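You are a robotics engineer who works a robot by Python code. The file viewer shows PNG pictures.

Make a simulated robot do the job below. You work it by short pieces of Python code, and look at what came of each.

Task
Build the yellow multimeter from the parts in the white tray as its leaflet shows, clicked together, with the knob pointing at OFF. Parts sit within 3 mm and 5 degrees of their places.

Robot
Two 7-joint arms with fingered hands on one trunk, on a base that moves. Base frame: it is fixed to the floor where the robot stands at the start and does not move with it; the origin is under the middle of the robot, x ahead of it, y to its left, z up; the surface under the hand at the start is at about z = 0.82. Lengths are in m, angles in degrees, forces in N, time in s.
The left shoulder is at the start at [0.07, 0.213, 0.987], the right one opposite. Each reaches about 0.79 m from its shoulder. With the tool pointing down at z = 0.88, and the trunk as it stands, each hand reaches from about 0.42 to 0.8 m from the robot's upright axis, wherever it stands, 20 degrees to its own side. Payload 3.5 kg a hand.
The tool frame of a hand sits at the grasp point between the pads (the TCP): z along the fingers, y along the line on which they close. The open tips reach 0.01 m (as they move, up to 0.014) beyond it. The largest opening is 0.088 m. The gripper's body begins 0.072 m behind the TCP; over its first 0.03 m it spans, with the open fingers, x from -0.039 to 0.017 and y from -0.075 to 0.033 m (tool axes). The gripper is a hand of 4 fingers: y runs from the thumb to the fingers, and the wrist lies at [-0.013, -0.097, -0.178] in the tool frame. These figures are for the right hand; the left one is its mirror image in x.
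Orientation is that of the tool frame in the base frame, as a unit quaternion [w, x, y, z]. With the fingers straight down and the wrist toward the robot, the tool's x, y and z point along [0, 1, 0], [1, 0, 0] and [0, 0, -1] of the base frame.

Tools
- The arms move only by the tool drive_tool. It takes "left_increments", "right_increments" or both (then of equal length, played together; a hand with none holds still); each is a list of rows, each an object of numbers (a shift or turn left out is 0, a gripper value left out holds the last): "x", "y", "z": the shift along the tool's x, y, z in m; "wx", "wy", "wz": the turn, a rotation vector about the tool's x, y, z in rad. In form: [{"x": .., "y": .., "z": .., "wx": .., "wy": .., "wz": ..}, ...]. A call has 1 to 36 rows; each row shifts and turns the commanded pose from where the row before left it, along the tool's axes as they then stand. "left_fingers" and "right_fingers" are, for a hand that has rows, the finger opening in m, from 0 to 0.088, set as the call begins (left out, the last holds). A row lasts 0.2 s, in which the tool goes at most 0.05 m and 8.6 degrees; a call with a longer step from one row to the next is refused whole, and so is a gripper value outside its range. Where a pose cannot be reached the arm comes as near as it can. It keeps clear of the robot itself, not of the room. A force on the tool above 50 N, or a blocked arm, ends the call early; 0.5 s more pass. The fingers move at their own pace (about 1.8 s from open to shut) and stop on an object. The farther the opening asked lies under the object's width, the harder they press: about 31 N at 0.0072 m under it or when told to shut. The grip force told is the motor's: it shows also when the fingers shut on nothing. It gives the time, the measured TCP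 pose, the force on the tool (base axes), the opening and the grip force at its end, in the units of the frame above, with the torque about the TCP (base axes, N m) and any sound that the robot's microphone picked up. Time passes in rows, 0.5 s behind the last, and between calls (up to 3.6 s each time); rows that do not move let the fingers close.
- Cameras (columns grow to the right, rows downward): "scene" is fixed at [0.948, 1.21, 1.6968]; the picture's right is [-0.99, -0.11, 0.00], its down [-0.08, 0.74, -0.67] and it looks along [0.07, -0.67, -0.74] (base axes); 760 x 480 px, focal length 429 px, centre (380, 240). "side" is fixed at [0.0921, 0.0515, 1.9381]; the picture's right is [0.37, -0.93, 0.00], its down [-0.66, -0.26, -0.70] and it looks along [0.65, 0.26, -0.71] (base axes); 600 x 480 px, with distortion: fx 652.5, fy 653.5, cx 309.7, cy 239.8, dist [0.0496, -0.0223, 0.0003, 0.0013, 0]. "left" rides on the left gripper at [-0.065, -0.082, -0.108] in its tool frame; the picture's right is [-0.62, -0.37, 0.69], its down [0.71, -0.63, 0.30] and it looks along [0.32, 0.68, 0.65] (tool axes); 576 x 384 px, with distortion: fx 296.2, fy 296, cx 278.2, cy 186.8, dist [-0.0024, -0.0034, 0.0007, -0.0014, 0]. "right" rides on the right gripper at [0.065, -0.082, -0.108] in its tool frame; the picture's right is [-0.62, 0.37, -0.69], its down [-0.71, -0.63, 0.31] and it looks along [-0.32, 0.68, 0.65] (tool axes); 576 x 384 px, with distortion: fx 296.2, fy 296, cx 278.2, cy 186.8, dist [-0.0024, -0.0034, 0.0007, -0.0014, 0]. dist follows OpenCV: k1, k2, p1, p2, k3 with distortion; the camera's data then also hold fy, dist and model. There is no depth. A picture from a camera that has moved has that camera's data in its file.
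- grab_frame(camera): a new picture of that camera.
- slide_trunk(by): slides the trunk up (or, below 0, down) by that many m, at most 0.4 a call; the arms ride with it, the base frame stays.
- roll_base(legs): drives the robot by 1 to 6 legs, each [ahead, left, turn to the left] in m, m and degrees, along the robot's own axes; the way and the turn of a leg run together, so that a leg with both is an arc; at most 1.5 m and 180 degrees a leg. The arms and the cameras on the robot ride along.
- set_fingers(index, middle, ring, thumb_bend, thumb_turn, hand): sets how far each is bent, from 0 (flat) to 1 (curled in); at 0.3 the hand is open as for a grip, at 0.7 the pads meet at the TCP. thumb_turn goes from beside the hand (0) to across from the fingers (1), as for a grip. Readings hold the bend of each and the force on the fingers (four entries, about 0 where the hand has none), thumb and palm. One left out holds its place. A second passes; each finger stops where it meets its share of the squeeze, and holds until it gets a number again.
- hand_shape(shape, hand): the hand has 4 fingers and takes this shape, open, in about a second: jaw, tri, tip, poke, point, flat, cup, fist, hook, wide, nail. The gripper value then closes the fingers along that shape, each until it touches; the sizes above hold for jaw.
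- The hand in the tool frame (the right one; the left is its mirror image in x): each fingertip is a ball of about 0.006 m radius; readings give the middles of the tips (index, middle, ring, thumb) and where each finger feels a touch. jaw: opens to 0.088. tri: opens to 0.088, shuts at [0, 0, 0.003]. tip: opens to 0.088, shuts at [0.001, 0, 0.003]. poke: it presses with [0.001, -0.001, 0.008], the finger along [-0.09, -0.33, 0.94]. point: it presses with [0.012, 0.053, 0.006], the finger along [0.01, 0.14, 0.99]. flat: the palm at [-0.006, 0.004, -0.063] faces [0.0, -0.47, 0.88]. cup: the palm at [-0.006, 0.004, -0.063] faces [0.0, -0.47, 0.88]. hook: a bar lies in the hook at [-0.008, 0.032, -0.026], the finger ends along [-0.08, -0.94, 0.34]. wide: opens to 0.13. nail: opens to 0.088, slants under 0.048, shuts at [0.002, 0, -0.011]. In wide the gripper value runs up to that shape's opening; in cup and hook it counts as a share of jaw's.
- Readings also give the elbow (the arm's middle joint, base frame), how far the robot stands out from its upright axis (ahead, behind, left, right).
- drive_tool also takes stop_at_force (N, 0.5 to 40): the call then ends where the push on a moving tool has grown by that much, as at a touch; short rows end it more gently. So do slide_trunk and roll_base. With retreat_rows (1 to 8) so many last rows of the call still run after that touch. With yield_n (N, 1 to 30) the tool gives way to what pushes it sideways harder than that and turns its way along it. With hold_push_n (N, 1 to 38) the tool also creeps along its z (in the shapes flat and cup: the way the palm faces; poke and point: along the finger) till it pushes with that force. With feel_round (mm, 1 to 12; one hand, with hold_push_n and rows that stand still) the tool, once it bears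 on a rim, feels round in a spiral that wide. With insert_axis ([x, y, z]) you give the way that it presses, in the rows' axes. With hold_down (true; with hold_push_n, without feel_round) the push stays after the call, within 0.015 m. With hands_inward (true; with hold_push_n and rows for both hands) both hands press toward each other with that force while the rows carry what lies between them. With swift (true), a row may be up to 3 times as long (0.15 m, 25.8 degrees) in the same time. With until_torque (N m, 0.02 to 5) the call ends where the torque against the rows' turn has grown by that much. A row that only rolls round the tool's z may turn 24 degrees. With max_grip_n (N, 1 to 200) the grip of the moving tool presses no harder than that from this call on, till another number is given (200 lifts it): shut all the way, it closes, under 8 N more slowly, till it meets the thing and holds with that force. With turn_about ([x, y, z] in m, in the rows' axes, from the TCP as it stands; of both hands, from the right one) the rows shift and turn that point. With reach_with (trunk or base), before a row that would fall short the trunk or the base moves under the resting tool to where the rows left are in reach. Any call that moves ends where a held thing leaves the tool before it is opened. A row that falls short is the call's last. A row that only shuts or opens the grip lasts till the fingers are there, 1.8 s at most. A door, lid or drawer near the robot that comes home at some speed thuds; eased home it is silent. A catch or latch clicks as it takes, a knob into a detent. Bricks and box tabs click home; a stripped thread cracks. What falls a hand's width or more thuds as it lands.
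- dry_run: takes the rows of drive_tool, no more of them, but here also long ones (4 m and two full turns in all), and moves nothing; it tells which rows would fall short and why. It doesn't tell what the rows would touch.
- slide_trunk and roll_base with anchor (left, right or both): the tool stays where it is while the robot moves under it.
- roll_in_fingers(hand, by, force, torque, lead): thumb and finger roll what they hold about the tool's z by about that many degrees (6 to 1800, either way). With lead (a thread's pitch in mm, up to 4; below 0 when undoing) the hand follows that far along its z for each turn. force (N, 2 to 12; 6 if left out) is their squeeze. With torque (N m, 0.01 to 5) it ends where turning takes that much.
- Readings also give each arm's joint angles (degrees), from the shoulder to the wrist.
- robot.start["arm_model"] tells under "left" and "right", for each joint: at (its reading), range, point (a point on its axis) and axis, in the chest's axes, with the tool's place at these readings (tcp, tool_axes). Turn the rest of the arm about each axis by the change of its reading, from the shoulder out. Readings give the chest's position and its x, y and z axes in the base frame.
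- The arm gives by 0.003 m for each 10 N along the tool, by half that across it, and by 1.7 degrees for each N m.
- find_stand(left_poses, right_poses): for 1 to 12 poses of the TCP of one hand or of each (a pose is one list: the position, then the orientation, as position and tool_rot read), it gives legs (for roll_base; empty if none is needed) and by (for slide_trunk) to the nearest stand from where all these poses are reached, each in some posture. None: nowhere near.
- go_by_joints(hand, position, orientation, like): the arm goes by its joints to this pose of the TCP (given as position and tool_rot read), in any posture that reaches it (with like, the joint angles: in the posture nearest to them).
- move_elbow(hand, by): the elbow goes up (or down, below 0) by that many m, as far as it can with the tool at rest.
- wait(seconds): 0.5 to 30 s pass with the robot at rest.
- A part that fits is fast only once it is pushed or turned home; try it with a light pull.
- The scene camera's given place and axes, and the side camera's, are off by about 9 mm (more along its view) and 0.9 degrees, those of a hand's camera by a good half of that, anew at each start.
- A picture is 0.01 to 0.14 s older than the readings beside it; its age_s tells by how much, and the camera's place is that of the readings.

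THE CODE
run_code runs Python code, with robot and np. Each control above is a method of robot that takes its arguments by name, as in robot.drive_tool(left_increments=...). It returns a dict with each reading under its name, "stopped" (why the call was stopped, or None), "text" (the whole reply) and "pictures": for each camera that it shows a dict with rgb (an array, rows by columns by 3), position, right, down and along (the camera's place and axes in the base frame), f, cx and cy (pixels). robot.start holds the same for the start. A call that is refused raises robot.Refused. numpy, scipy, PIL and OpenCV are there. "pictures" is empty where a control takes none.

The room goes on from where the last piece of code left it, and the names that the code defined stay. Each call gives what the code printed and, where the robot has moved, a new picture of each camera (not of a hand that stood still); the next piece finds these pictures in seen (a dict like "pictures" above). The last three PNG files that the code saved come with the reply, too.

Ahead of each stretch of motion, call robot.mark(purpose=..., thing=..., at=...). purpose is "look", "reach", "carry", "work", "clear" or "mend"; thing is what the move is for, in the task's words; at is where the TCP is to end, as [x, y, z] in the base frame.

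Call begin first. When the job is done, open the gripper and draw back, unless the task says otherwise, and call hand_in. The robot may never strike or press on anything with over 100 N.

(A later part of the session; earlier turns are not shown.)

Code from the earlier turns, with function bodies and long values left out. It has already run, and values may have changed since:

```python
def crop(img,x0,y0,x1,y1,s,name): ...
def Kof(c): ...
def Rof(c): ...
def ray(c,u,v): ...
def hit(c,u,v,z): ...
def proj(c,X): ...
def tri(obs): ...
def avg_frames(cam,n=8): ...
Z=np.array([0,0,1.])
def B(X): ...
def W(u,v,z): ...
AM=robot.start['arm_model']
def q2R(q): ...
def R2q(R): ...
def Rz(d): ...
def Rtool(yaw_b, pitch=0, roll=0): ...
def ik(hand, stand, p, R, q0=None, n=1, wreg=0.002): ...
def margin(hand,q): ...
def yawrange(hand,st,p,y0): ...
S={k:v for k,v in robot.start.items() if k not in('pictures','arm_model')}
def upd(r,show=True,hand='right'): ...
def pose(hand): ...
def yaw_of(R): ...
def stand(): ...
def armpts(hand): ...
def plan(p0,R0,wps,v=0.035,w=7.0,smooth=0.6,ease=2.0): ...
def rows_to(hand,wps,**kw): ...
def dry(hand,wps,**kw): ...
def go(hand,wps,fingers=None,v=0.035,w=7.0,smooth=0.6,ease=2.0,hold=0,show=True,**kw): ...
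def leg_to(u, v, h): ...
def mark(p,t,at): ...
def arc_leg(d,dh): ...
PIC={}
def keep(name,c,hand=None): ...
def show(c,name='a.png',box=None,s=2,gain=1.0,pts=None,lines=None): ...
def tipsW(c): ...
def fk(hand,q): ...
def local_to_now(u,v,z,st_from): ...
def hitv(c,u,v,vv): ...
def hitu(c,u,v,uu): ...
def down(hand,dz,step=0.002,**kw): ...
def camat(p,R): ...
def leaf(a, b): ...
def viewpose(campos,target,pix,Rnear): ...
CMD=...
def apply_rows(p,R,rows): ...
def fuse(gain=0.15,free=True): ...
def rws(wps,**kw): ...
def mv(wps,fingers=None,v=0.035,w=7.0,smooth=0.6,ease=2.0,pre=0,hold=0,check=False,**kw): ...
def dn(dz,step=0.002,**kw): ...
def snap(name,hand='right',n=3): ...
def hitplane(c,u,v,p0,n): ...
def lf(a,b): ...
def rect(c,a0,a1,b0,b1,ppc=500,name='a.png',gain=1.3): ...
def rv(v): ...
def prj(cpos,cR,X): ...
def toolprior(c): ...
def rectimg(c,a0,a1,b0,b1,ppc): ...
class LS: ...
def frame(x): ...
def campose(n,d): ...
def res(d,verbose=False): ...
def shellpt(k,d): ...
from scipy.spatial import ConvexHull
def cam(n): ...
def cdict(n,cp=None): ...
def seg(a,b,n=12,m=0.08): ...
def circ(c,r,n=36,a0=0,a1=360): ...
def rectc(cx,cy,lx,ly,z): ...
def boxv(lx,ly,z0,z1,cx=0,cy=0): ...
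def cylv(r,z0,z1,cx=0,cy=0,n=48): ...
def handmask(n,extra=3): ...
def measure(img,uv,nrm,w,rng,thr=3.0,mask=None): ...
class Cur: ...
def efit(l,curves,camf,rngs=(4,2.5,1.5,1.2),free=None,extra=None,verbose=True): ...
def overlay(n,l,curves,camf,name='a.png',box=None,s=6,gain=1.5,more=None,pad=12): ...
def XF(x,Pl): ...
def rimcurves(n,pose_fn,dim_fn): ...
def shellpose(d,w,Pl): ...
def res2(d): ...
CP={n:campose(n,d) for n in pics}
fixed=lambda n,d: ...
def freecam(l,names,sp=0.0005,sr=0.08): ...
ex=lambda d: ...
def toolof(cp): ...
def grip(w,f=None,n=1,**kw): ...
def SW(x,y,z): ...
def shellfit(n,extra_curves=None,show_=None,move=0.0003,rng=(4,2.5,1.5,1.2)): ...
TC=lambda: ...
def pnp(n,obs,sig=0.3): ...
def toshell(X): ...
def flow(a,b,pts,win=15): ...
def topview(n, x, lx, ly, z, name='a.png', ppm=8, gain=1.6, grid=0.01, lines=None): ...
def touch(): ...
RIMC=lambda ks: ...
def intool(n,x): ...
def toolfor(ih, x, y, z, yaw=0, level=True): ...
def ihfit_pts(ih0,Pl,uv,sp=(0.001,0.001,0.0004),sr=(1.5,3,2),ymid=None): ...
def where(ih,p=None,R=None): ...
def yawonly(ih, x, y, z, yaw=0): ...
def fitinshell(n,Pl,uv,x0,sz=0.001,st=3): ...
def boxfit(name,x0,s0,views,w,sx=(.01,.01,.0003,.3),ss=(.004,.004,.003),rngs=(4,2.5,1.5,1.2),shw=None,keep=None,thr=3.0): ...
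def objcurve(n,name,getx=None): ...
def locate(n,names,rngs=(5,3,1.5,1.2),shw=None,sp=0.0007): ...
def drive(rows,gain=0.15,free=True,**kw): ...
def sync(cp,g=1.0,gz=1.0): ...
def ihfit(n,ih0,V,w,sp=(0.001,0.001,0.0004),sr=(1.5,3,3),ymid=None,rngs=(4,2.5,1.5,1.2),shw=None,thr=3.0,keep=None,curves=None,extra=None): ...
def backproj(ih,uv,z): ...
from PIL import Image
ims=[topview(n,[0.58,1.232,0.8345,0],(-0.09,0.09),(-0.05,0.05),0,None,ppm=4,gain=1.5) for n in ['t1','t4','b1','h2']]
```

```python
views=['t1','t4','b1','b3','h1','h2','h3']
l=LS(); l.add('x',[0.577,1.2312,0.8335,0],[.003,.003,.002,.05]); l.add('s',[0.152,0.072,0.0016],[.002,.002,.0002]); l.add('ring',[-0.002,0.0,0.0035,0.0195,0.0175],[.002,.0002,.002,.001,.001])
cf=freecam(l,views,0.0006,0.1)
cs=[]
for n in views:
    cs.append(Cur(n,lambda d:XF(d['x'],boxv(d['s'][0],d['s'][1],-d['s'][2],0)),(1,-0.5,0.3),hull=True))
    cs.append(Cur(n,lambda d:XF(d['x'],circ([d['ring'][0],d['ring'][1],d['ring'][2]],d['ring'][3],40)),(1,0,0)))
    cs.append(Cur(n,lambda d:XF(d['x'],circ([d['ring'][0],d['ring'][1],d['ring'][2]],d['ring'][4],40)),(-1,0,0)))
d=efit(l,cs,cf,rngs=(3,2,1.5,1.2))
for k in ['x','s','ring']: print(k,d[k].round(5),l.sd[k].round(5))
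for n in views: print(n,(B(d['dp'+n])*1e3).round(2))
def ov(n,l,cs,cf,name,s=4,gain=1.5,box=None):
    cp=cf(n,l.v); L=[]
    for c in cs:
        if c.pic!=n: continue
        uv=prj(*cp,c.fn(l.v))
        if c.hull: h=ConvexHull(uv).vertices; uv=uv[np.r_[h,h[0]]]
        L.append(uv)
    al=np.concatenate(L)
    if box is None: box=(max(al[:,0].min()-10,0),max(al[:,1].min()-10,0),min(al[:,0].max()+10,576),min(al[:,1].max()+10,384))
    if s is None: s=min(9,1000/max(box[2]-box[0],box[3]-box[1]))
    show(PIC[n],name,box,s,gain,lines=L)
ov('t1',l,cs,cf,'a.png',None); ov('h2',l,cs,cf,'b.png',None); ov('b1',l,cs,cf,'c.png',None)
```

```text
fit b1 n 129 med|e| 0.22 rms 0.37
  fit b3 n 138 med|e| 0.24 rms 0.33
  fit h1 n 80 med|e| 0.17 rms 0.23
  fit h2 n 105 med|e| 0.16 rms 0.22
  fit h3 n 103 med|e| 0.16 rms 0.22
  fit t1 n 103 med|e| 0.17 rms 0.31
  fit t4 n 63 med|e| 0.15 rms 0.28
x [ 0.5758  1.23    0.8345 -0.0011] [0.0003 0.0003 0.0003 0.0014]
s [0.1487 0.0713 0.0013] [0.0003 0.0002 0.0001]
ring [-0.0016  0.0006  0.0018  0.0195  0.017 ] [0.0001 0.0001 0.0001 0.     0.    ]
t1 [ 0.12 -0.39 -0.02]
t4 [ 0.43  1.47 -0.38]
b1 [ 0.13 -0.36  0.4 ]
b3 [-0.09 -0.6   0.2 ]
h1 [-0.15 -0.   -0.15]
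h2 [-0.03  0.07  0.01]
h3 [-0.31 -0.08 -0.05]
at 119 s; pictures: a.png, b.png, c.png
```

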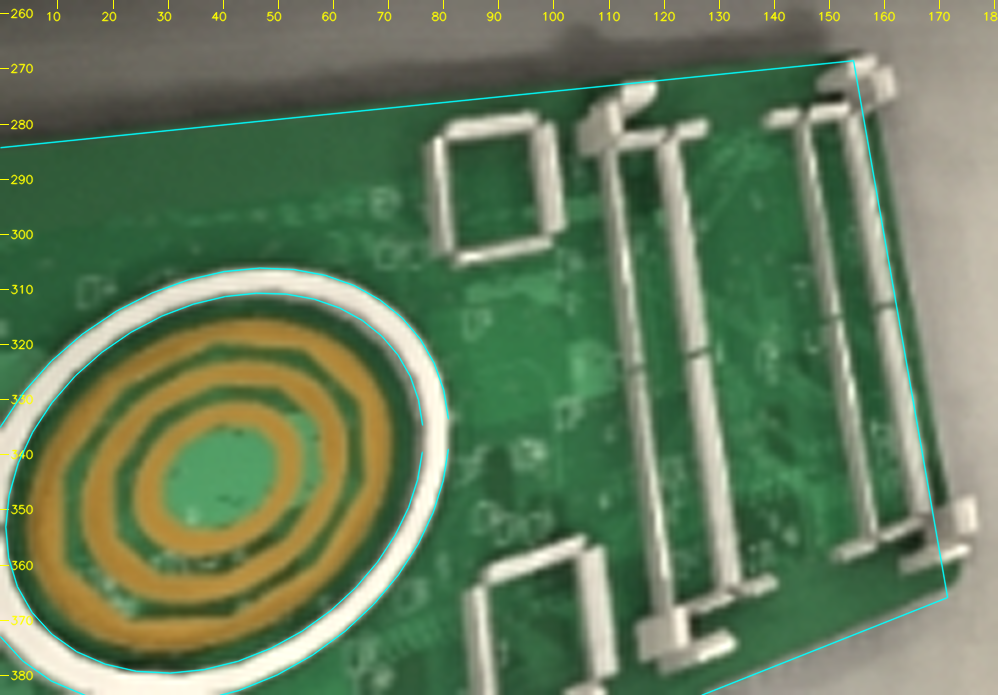

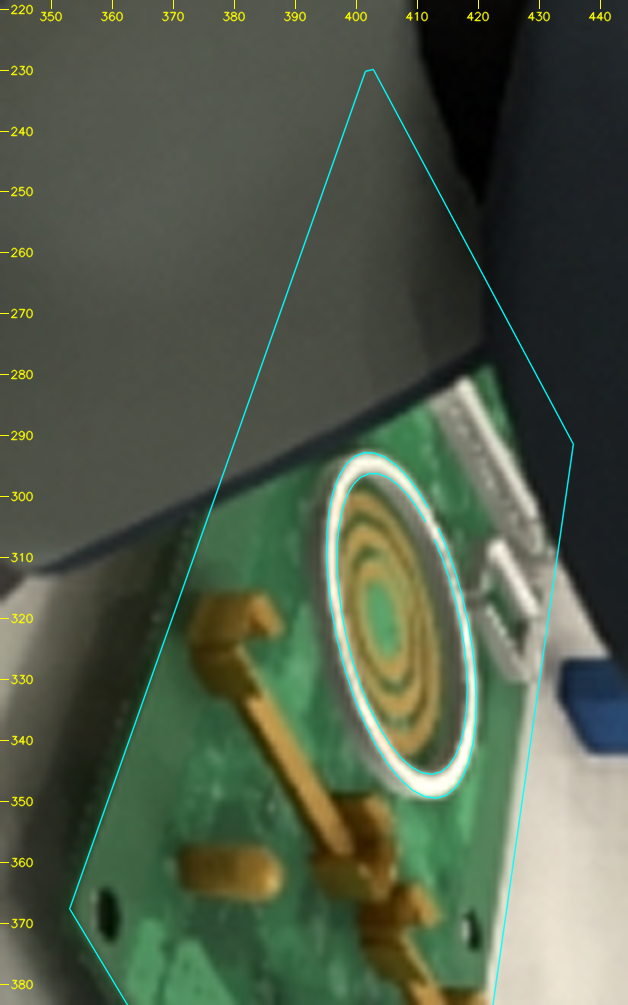

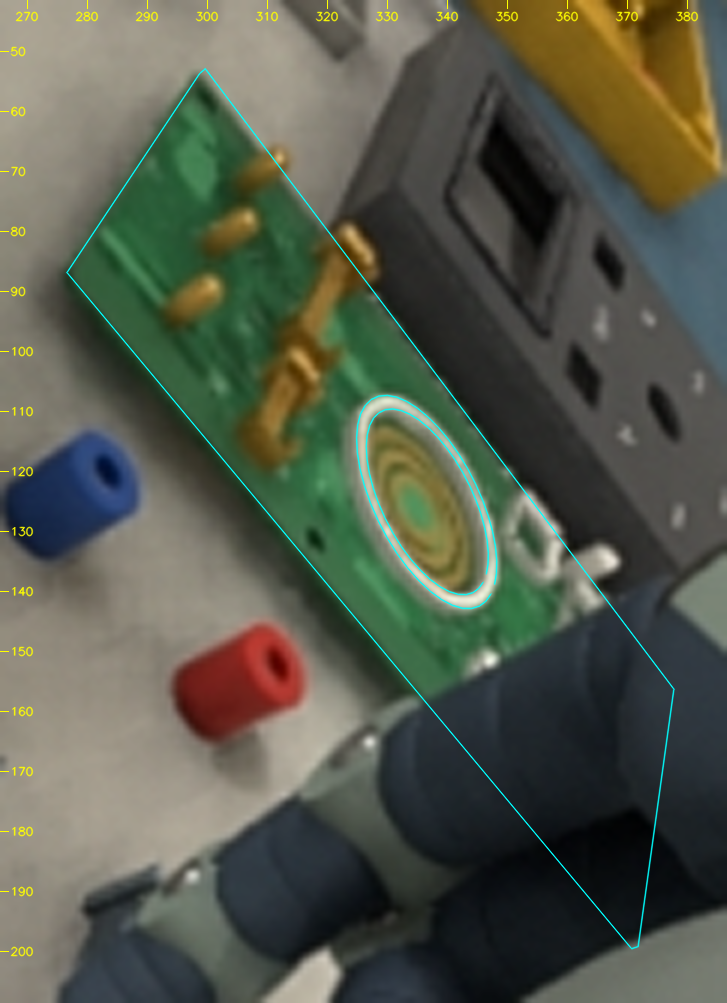

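```python
for nm,obs in dict(ctr=[('t1',41,343.5),('h2',404,320),('b1',334.8,126)],NL=[('h2',359.3,368.7),('b1',299.8,57.3)],MR=[('h2',419,371.5),('b1',318,131.5)],pinL=[('h2',386.5,362.5),('b1',312.3,67.3)]).items():
    X,e=tri([(cdict(n),u,v) for n,u,v in obs]); print(nm,B(X),e)
# pins
for n in ['s1','s2','h1','h5','h6','b5','a3']:
    uv=prj(*cam(n),np.array([SW(-0.020,-0.031,0.019),SW(-0.020,-0.031,0.025),SW(-0.072,0.031,0.019),SW(-0.072,0.031,0.025)])); print(n,uv.round(0).tolist())
```

```text
ctr [0.5742 1.231  0.8333] [array([-1. ,  0.6]), array([-0.3, -0.2]), array([0.4, 0.1])]
NL [0.5043 1.2613 0.8337] [array([-0.6,  0.7]), array([0.5, 0.1])]
MR [0.5571 1.1994 0.8333] [array([-0.3,  0.2]), array([0.3, 0. ])]
pinL [0.5176 1.2517 0.8423] [array([-0.7,  0.7]), array([0.6, 0.1])]
s1 [[138.0, 268.0], [143.0, 268.0], [148.0, 132.0], [153.0, 129.0]]
s2 [[156.0, 197.0], [160.0, 194.0], [58.0, 108.0], [60.0, 104.0]]
h1 [[216.0, 97.0], [222.0, 92.0], [53.0, 46.0], [56.0, 37.0]]
h5 [[298.0, 313.0], [307.0, 312.0], [124.0, 352.0], [131.0, 353.0]]
h6 [[299.0, 310.0], [308.0, 310.0], [118.0, 353.0], [125.0, 355.0]]
b5 [[303.0, 317.0], [312.0, 317.0], [255.0, 169.0], [263.0, 165.0]]
a3 [[243.0, 433.0], [252.0, 436.0], [-38.0, 612.0], [-37.0, 629.0]]
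at 119 s; pictures: none, as the robot has not moved
```

```python
print(stand(), AM['right']['range'])
q0=np.array(S['right_joint angles'])
def chk(p,R,st=None,q=None,txt=''):
    q_,e,er,pts=ik('right',stand() if st is None else st,p,R,q0 if q is None else q)
    print(txt,q_.round(0),'err %.1fmm %.1fdeg'%(e*1e3,er),'elbow',pts[3].round(3),'wrist',pts[5].round(3)); return q_
chk(W(0.575,1.23,0.836),Rtool(90),txt='pcb pick')
chk(SW(0,0,0.022),Rtool(110.7),txt='pcb place')
chk(W(0.575,1.23,0.836),Rtool(-90),txt='pcb pick -90')
rows=rws([(CMD['p']+Z*0.04,CMD['R']),(W(0.58,1.3,0.90),Rtool(70)),(W(0.575,1.23,0.87),Rtool(90)),(W(0.575,1.23,0.836),Rtool(90))])
print(len(rows),robot.dry_run(right_increments=rows)['text'])
```

```text
(np.float64(0.12999954577045414), np.float64(1.2823740047659558), np.float64(8.299999999999997), 1.2032) [[-66.0, 170.0], [-23.0, 147.0], [-147.0, 147.0], [2.0, 144.0], [-84.0, 84.0], [-115.0, 115.0], [-172.0, 172.0]]
pcb pick [109.  25.  20. 103. -10. -11. -97.] err 0.0mm 0.0deg elbow [0.507 1.003 1.265] wrist [0.588 1.133 1.014]
pcb place [  88.   -2.   61.   71.   27.  -22. -108.] err 0.0mm 0.0deg elbow [0.513 1.158 1.181] wrist [0.589 1.388 1.022]
pcb pick -90 [103. -19.  31.  81.  68. -29.  96.] err 0.0mm 0.0deg elbow [0.483 1.228 1.24 ] wrist [0.562 1.327 1.014]
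15 every row is in reach
right fingertips at the last pose, as now bent (base frame): [[1.131, 0.773, 0.828], [1.129, 0.754, 0.881], [1.141, 0.746, 0.888], [1.113, 0.745, 0.83]]
at 119 s; pictures: scene, side
```

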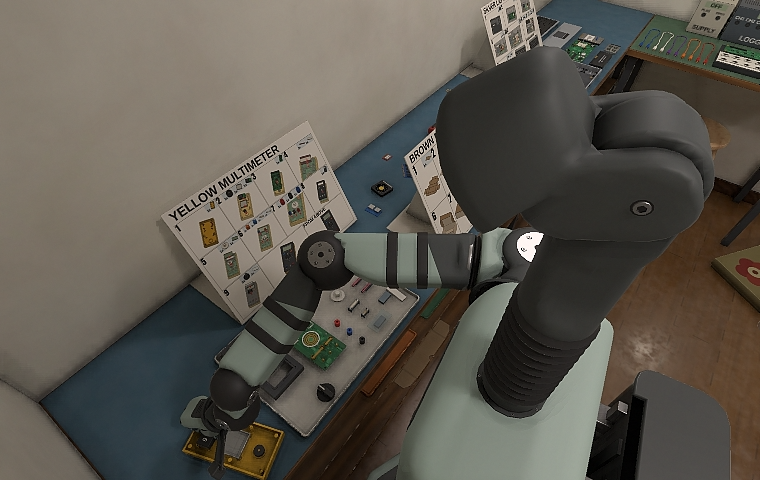

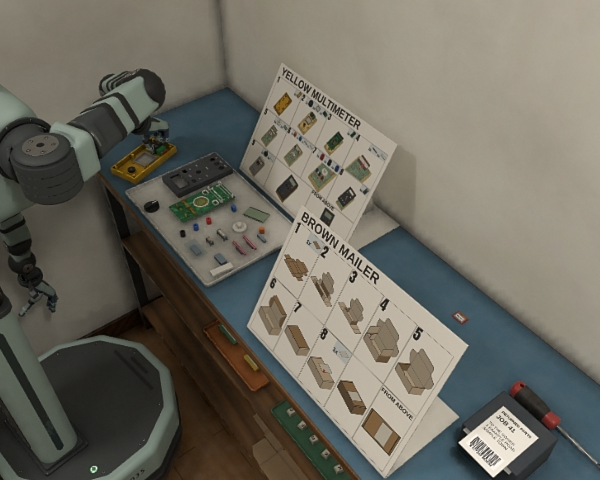

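```python
pm,Rm=pose('right'); CMD['p']=np.array([CMD['p'][0],CMD['p'][1],pm[2]-0.0009])
tgt=CMD['p']+Z*0.04
mark('clear','battery',tgt)
mv([(tgt,CMD['R'])],fingers=0.0265,v=0.015,pre=3,gain=0.7)
c=snap('p0'); shellfit('p0',show_='a.png')
```

```text
t 121.6 stop None | right B [0.5901 1.4902 0.8772] yaw 20.0 F [-0.7, -0.5, 0.3] w 0.0278 gf 0.0
    right joints allow a turn about the tool's z of: [20.0, -120.0]
   cmd [0.5926 1.4909 0.8768] meas-cmd mm [-2.6 -0.7  0.4] deg [-0.04 -0.23  0.13] chest z 1.2034
  fit p0 n 79 med|e| 0.09 rms 0.13
   shell [0.543  1.4744 0.3631] moved mm [ 0.05 -0.06  0.1 ] cam sd [0.31 0.28 0.17]
at 122 s; pictures: scene, right, side, a.png
```

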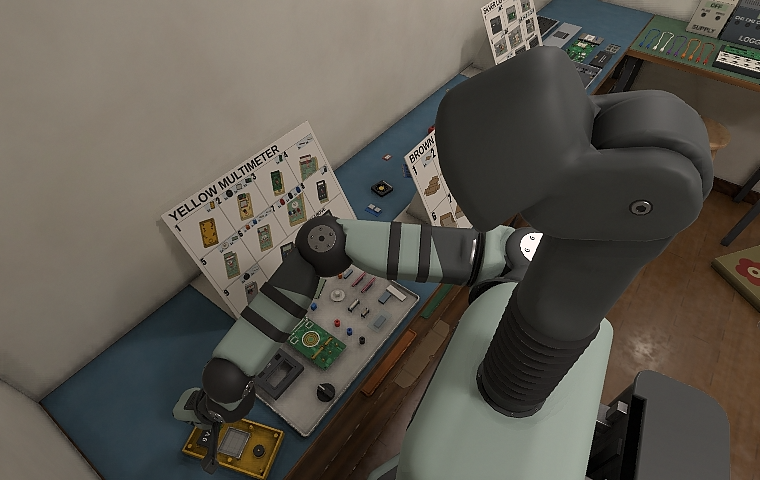

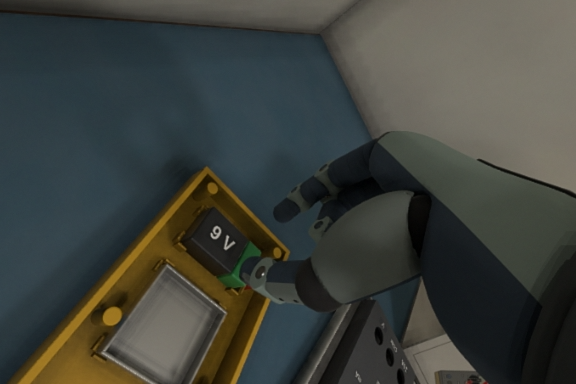

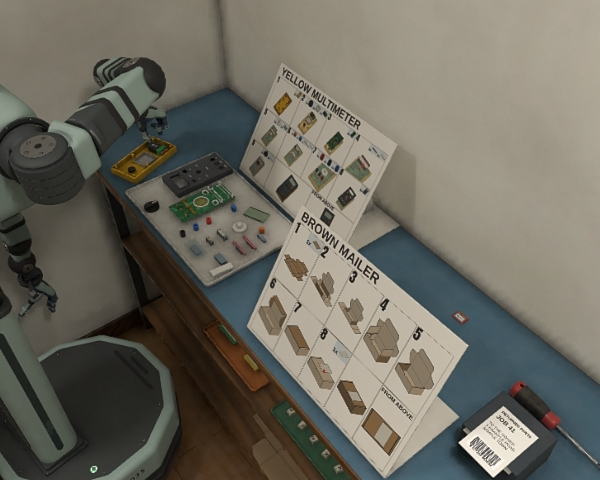

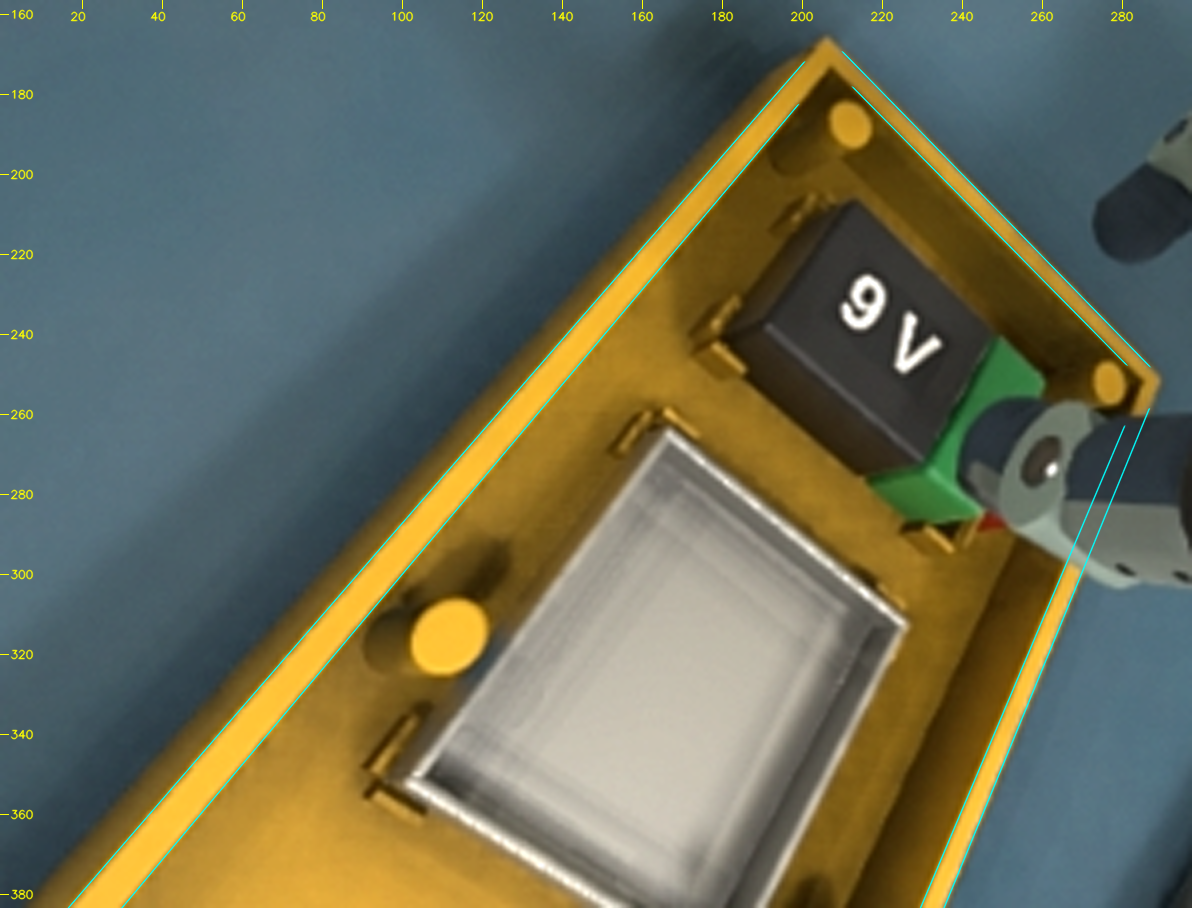

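```python
tgt=W(0.575,1.2304,0.866)
mark('reach','circuit board',W(0.575,1.2304,0.837))
upd(robot.hand_shape(shape='tri',hand='right'))
mv([(W(0.585,1.38,0.885),Rtool(55)),(W(0.576,1.25,0.880),Rtool(87)),(tgt,Rtool(90))],fingers=0.084,v=0.04,w=8,gain=0.5,check=True)
print(S['right_fingertips'],S['right_joint angles'])
c=snap('p1'); show(c,'a.png',None,2.5,1.3)
```

```text
t 122.5 stop None | right B [0.5898 1.4904 0.8769] yaw 20.0 F [-0.7, 0.3, 0.4] w 0.0807 gf 0.2
t 126.4 stop None | right B [0.5749 1.2303 0.864 ] yaw 90.0 F [0.9, 0.3, 0.6] w 0.0784 gf 0.0
    right joints allow a turn about the tool's z of: [300.0, -120.0]
   cmd [0.575  1.2304 0.866 ] meas-cmd mm [-0.1 -0.1 -2. ] deg [0.16 0.28 0.05] chest z 1.2026
[[0.0069, 0.0452, 0.0041], [-0.0066, 0.0479, 0.0028], [-0.0212, -0.0064, -0.0469], [0.0007, -0.048, 0.002]] [106.9, 38.5, 37.8, 107.6, 10.9, -12.0, -103.9]
at 126 s; pictures: scene, right, side, a.png
```

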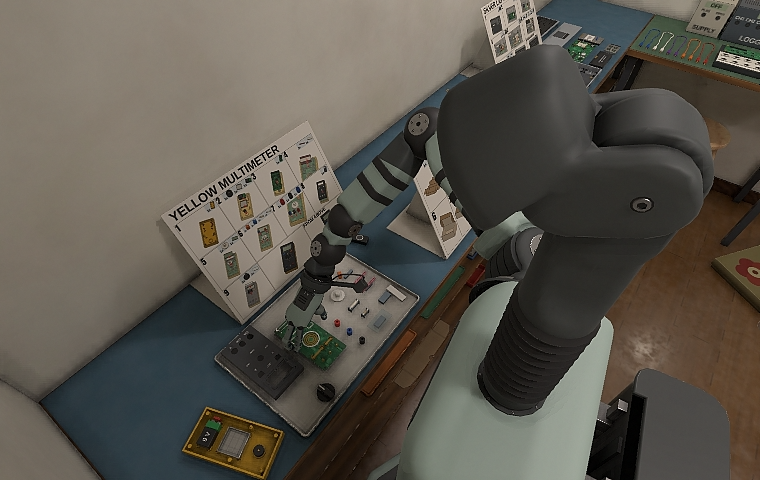

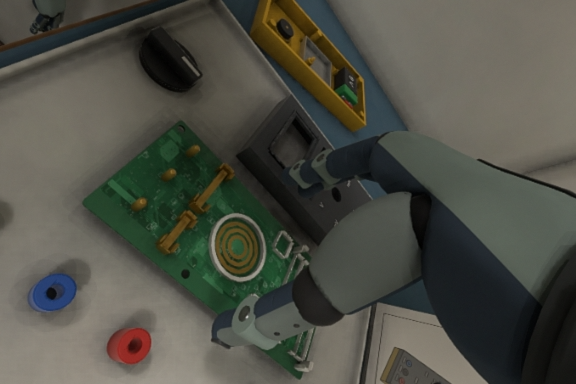

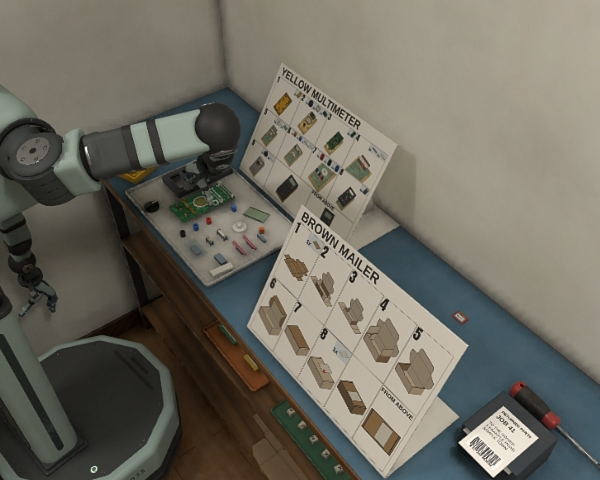

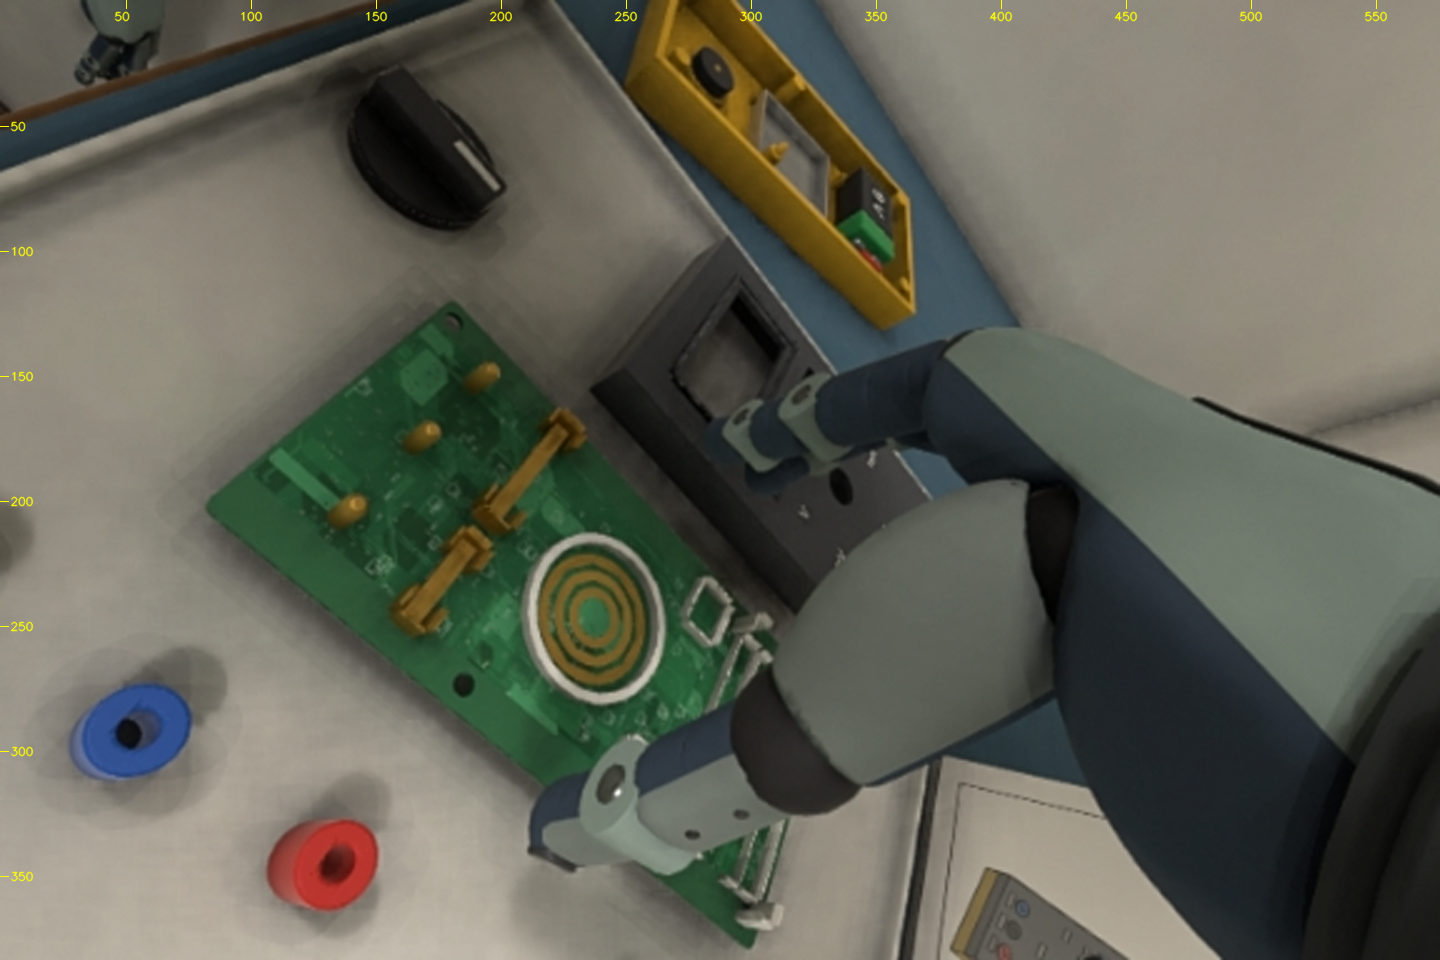

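```python
views=['p1','t1','t4','b1','h1','h2']
l=LS(); l.add('x',[0.5767,1.2304,0.8335,0],[.002,.002,.001,.03]); l.add('s',[0.152,0.072,0.0016],[.002,.001,.0002]); l.add('ring',[-0.002,0.0,0.003,0.0195,0.017],[.002,.0001,.002,.001,.001])
l.add('hole',[0.072,0.031,0.020,0.0021],[.0005,.0005,.0005,.0005]); l.add('gold',[0.0142],[0.002])
cf=freecam(l,views,0.0007,0.1)
cs=[]
for n in views:
    cs.append(Cur(n,lambda d:XF(d['x'],boxv(d['s'][0],d['s'][1],-d['s'][2],0)),(1.5,-1.5,0),hull=True,thr=2))
    cs.append(Cur(n,lambda d:XF(d['x'],circ([d['ring'][0],d['ring'][1],d['ring'][2]],d['ring'][3],40)),(1,0,0)))
    cs.append(Cur(n,lambda d:XF(d['x'],circ([d['ring'][0],d['ring'][1],d['ring'][2]],d['ring'][4],40)),(-1,0,0)))
    if n in('p1','t1'): cs.append(Cur(n,lambda d:XF(d['x'],circ([d['ring'][0],d['ring'][1],0.0001],d['gold'][0],40)),(1,0,0)))
    if n in ('p1','h2'):
        cs.append(Cur(n,lambda d:XF(d['x'],circ([-d['hole'][2],-d['hole'][1],0],d['hole'][3],12)),(0,-1,0)))
        cs.append(Cur(n,lambda d:XF(d['x'],circ([-d['hole'][0],d['hole'][1],0],d['hole'][3],12)),(1,-2,0)))
d=efit(l,cs,cf,rngs=(4,3,2,1.5,1.2))
for k in ['x','s','ring','hole','gold']: print(k,d[k].round(5),l.sd[k].round(5))
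for n in views: print(n,(B(d['dp'+n])*1e3).round(2))
ov('p1',l,cs,cf,'a.png',None)
```

```text
fit b1 n 79 med|e| 0.34 rms 0.39
  fit h1 n 71 med|e| 0.21 rms 0.31
  fit h2 n 108 med|e| 0.19 rms 0.27
  fit p1 n 180 med|e| 0.17 rms 0.33
  fit t1 n 173 med|e| 0.11 rms 0.25
  fit t4 n 58 med|e| 0.15 rms 0.38
x [0.5771 1.2306 0.8336 0.0093] [0.0004 0.0003 0.0004 0.0012]
s [0.1466 0.0657 0.0008] [0.0003 0.0002 0.0001]
ring [-0.0029 -0.0001  0.0025  0.0195  0.0171] [0.0001 0.     0.0001 0.     0.    ]
hole [0.0718 0.0312 0.0201 0.0022] [0.0002 0.0001 0.0001 0.    ]
gold [0.0149] [0.]
p1 [ 0.27  0.56 -0.1 ]
t1 [ 0.23 -0.3  -0.48]
t4 [-0.31 -0.67  0.75]
b1 [ 0.18 -0.26  0.35]
h1 [-0.22  0.48 -0.33]
h2 [-0.13  0.32 -0.1 ]
at 126 s; pictures: a.png
```

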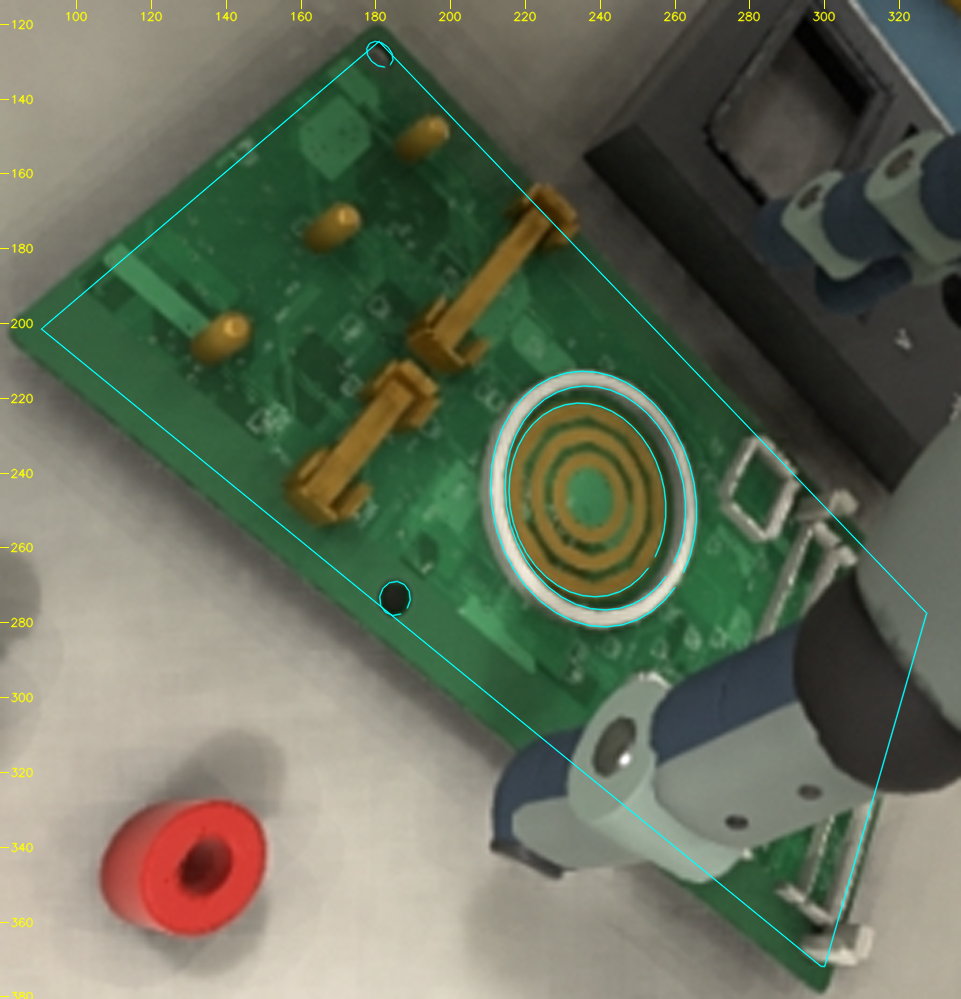

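```python
l=LS(); l.add('x',[0.5767,1.2304,0.8335,0],[.002,.002,.001,.03]); l.add('s',[0.152,0.072,0.0016],[.002,.001,.0002]); l.add('ring',[-0.002,0.0,0.003,0.0195,0.017],[.002,.0001,.002,.001,.001])
l.add('hole',[0.072,0.031,0.020,0.0021],[.0005,.0005,.0005,.0005]); l.add('gold',[0.0149],[0.002])
cf=freecam(l,views,0.0007,0.1)
cs=[]
for n in views:
    cs.append(Cur(n,lambda d:XF(d['x'],boxv(d['s'][0],d['s'][1],-d['s'][2],0)),(-0.8,0,-0.3),hull=True,thr=4))
    cs.append(Cur(n,lambda d:XF(d['x'],circ([d['ring'][0],d['ring'][1],d['ring'][2]],d['ring'][3],40)),(1,0,0)))
    cs.append(Cur(n,lambda d:XF(d['x'],circ([d['ring'][0],d['ring'][1],d['ring'][2]],d['ring'][4],40)),(-1,0,0)))
    if n in('p1','t1'): cs.append(Cur(n,lambda d:XF(d['x'],circ([d['ring'][0],d['ring'][1],0.0001],d['gold'][0],40)),(1,0,0)))
    if n in ('p1','h2'):
        cs.append(Cur(n,lambda d:XF(d['x'],circ([-d['hole'][2],-d['hole'][1],0],d['hole'][3],12)),(0,-1,0)))
        cs.append(Cur(n,lambda d:XF(d['x'],circ([-d['hole'][0],d['hole'][1],0],d['hole'][3],12)),(1,-2,0)))
d=efit(l,cs,cf,rngs=(3,2,1.5,1.2))
for k in ['x','s','ring','hole','gold']: print(k,d[k].round(5),l.sd[k].round(5))
for n in views: print(n,(B(d['dp'+n])*1e3).round(2))
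ov('p1',l,cs,cf,'a.png',None)
PCBF=(l,cs,cf,dict(d))
```

```text
fit b1 n 131 med|e| 0.33 rms 0.48
  fit h1 n 99 med|e| 0.12 rms 0.26
  fit h2 n 128 med|e| 0.17 rms 0.32
  fit p1 n 347 med|e| 0.15 rms 0.30
  fit t1 n 257 med|e| 0.20 rms 0.37
  fit t4 n 47 med|e| 0.08 rms 0.23
x [0.5769 1.2308 0.8336 0.008 ] [0.0003 0.0003 0.0004 0.001 ]
s [0.1519 0.0722 0.0022] [0.0003 0.0001 0.0001]
ring [-0.0028 -0.0003  0.0028  0.0194  0.0171] [0.0001 0.     0.0001 0.     0.    ]
hole [0.0719 0.0314 0.0199 0.0022] [0.0002 0.0001 0.0001 0.    ]
gold [0.0149] [0.]
p1 [0.05 0.09 0.55]
t1 [ 0.1   0.03 -1.38]
t4 [ 0.18  0.64 -0.03]
b1 [-0.23 -0.56  1.08]
h1 [-0.05 -0.43 -0.05]
h2 [ 0.    0.49 -0.08]
at 126 s; pictures: a.png
```

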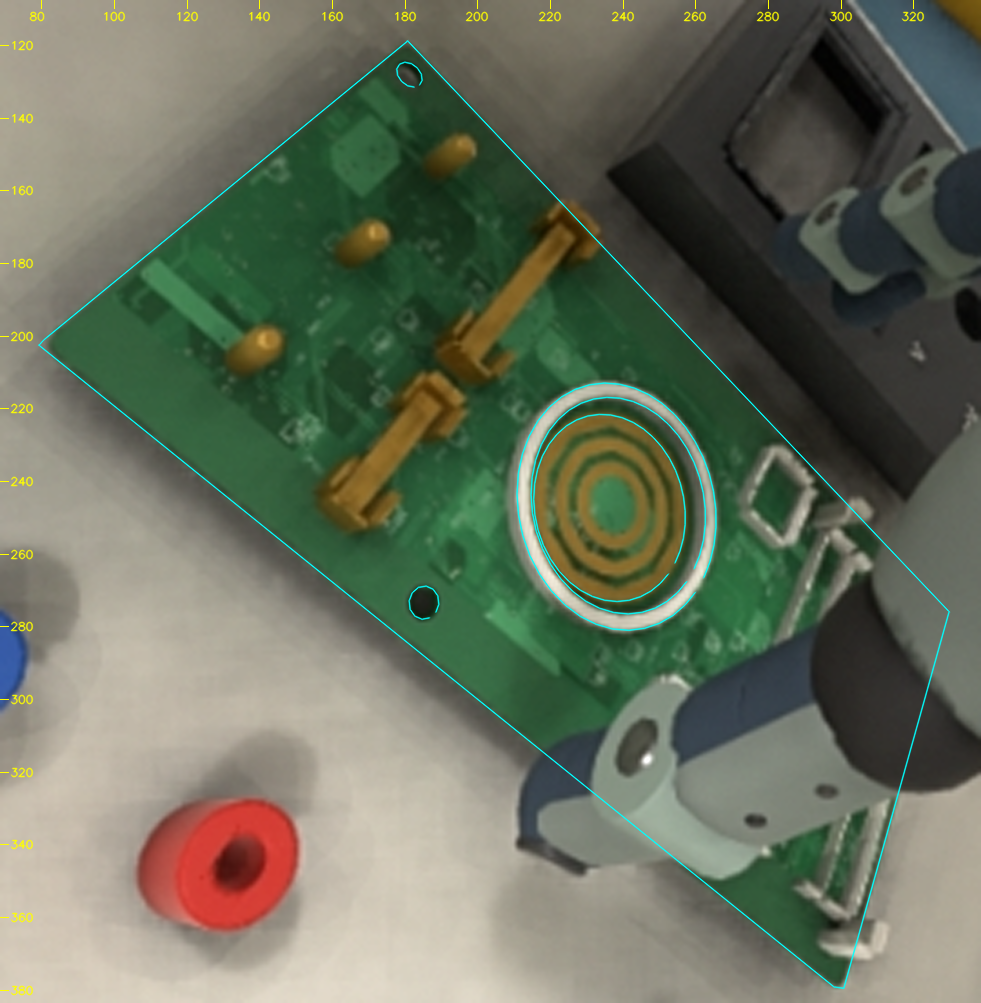

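```python
for n in views: CP[n]=cf(n,d)
PCB=dict(x=d['x'].copy())
def pcbcurves(n,T,outline=True,gold=True,ringin=True,holes=True,wo=(-0.8,0,-0.3)):
    cs=[Cur(n,lambda d:T(d,circ([-0.0028,0,0.0028],0.0194,40)),(1,0,0))]
    if ringin: cs.append(Cur(n,lambda d:T(d,circ([-0.0028,0,0.0028],0.0171,40)),(-1,0,0)))
    if outline: cs.append(Cur(n,lambda d:T(d,boxv(0.152,0.0722,-0.002,0)),wo,hull=True,thr=4))
    if gold: cs.append(Cur(n,lambda d:T(d,circ([-0.0028,0,0.0001],0.0149,40)),(1,0,0)))
    if holes:
        cs.append(Cur(n,lambda d:T(d,circ([-0.020,-0.0312,0],0.0022,12)),(0,-1,0)))
    return cs
sync(CP['p1'],0.7,0.7)
R=Rtool(90+np.degrees(PCB['x'][3]),-1); tgt=XF(PCB['x'],[[0,0.0012,0.0046]])[0]
mv([(tgt,R)],v=0.012,stop_at_force=3,gain=0)
snap('p2')
def pcbloc(n,shw=None):
    l=LS(); cf=freecam(l,[n],0.001,0.1); cs=pcbcurves(n,lambda d,Pl:XF(PCB['x'],Pl)); d=efit(l,cs,cf,rngs=(5,3,2,1.2)); CP[n]=cf(n,d)
    if shw: ov(n,l,cs,cf,shw,None)
pcbloc('p2','a.png')
ih=intool('p2',PCB['x']); print((ih[0]*1e3).round(2)); print(S['right_fingertips'])
pt,Rt=toolof(CP['p2']); q,Q=frame(PCB['x']); print('tips in pcb',((np.array(S['right_fingertips'])@Rt.T+pt-q)@Q*1e3).round(1))
```

```text
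sync mm [ 0.1  -0.39 -0.47] deg [0.46 0.3  0.08]
t 128.2 stop None | right B [0.5764 1.2315 0.8381] yaw 90.4 F [-2.0, -0.9, 2.3] w 0.0779 gf 0.1
    right joints allow a turn about the tool's z of: [70.0, -120.0]
   cmd [0.5769 1.232  0.8382] meas-cmd mm [-0.5 -0.5 -0.1] deg [-0.36 -0.18 -0.05] chest z 1.2027
  fit p2 n 319 med|e| 0.18 rms 0.36
[ 0.6  -1.53  4.4 ]
[[0.0066, 0.0459, 0.003], [-0.0072, 0.0468, 0.0033], [-0.0212, -0.0064, -0.0469], [0.0007, -0.048, 0.002]]
tips in pcb [[ -5.9  47.4   2.4]
 [  7.9  48.3   2. ]
 [ 22.   -5.9  51.1]
 [ -0.2 -46.5   1.5]]
at 129 s; pictures: scene, right, side, a.png
```

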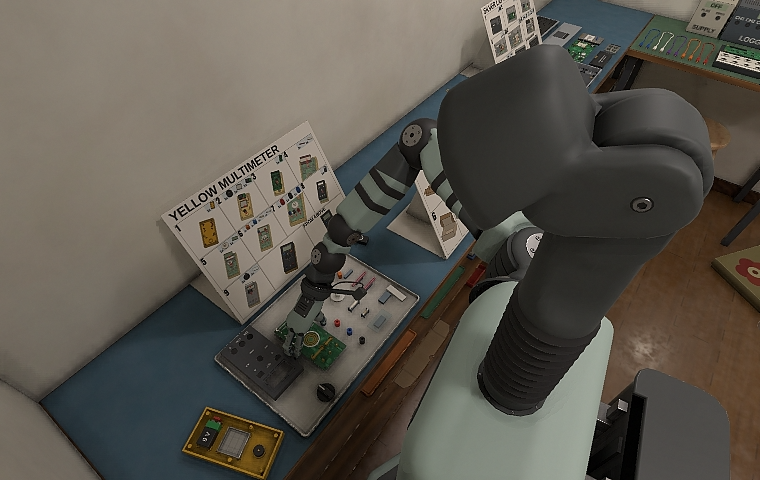

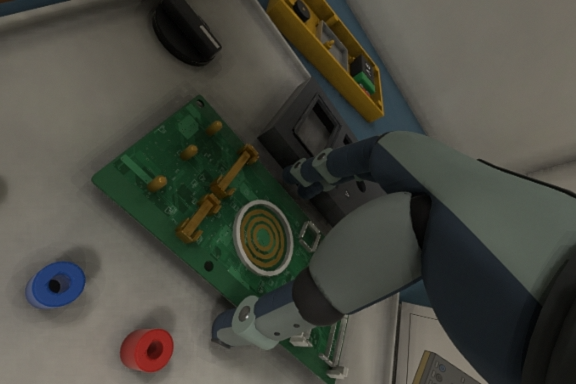

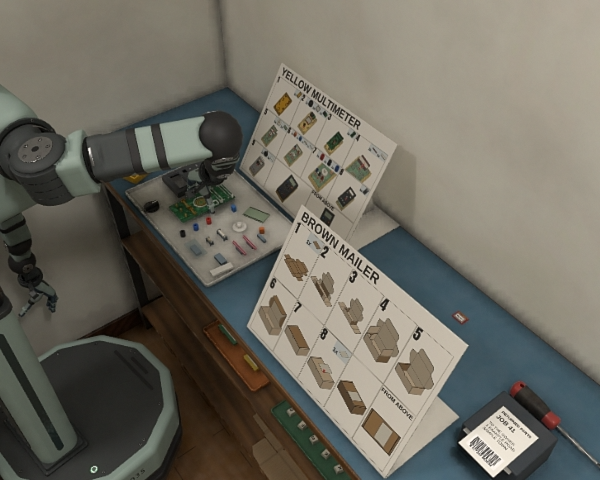

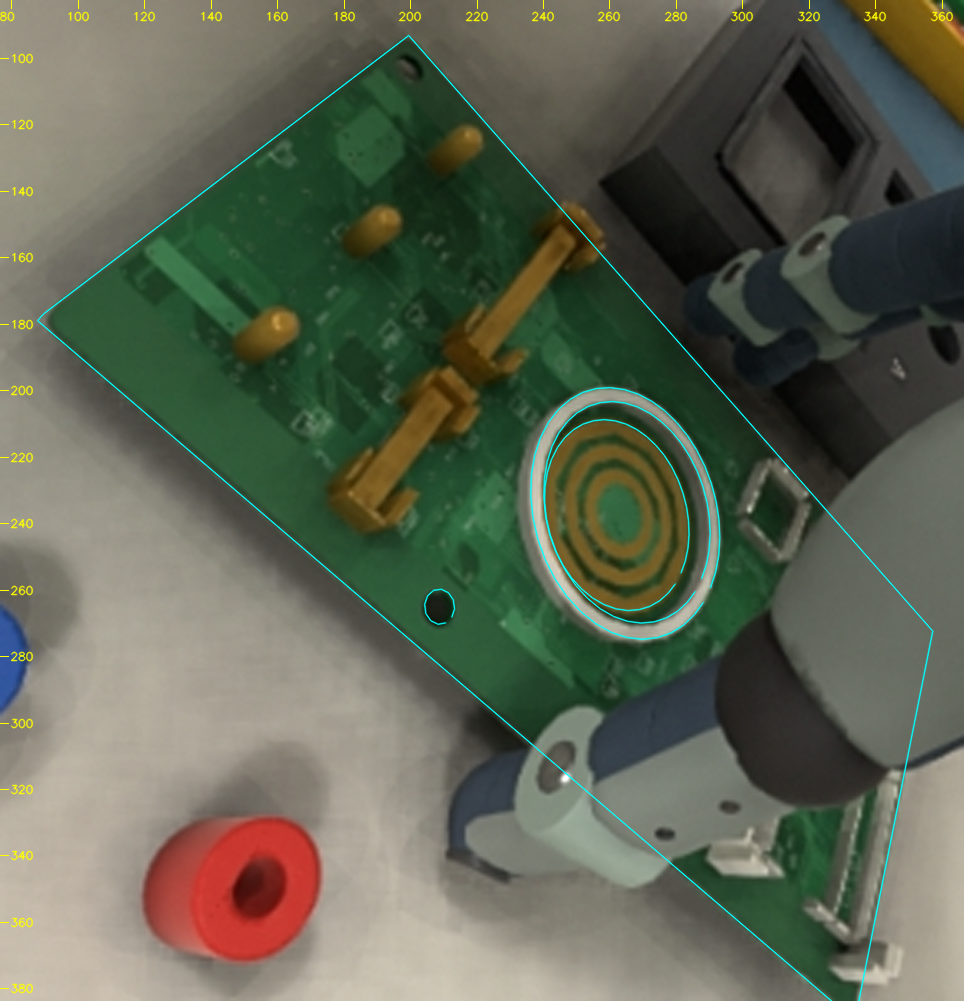

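```python
print(touch(),S['right_finger forces'])
drive([dict(y=-0.0008,z=0.0003)]+[{}]*4,right_fingers=0.0,max_grip_n=9,gain=0); print(S['right_fingertips'],S['right_finger forces'],touch())
snap('p3')
print(flow('p2','p3',[(160,185),(215,128),(262,236),(318,125),(65,285)]))
```

```text
['right_touch: [-, [-0.0069, 0.056, -0.0015], -, -]'] [0.0, 1.8, 0.0, 0.0, 0.1, 0.0]
t 130.7 stop None | right B [0.578  1.2321 0.8389] yaw 90.3 F [0.0, -1.0, 4.0] w 0.0664 gf 5.0
    right joints allow a turn about the tool's z of: [70.0, -120.0]
   cmd [0.5769 1.2312 0.8379] meas-cmd mm [1.1 0.9 1. ] deg [-0.25 -0.15 -0.16] chest z 1.2027
[[0.0072, 0.0445, 0.0036], [-0.0069, 0.0415, 0.0025], [-0.0204, -0.0061, -0.0524], [-0.0001, -0.0367, 0.0016]] [0.6, 3.8, 0.1, 0.0, 4.8, 0.0] ['right_touch: [[0.0073, 0.0388, 0.0059], [-0.0074, 0.0386, 0.0062], -, [0.0, -0.0328, 0.0043]]']
[[  5.38 -16.77   0.87]
 [  2.53  -5.42   0.96]
 [  1.92  -8.66   0.77]
 [ -1.06  -0.82   0.99]
 [  0.06  -2.5    0.96]]
at 131 s; pictures: scene, right, side
```

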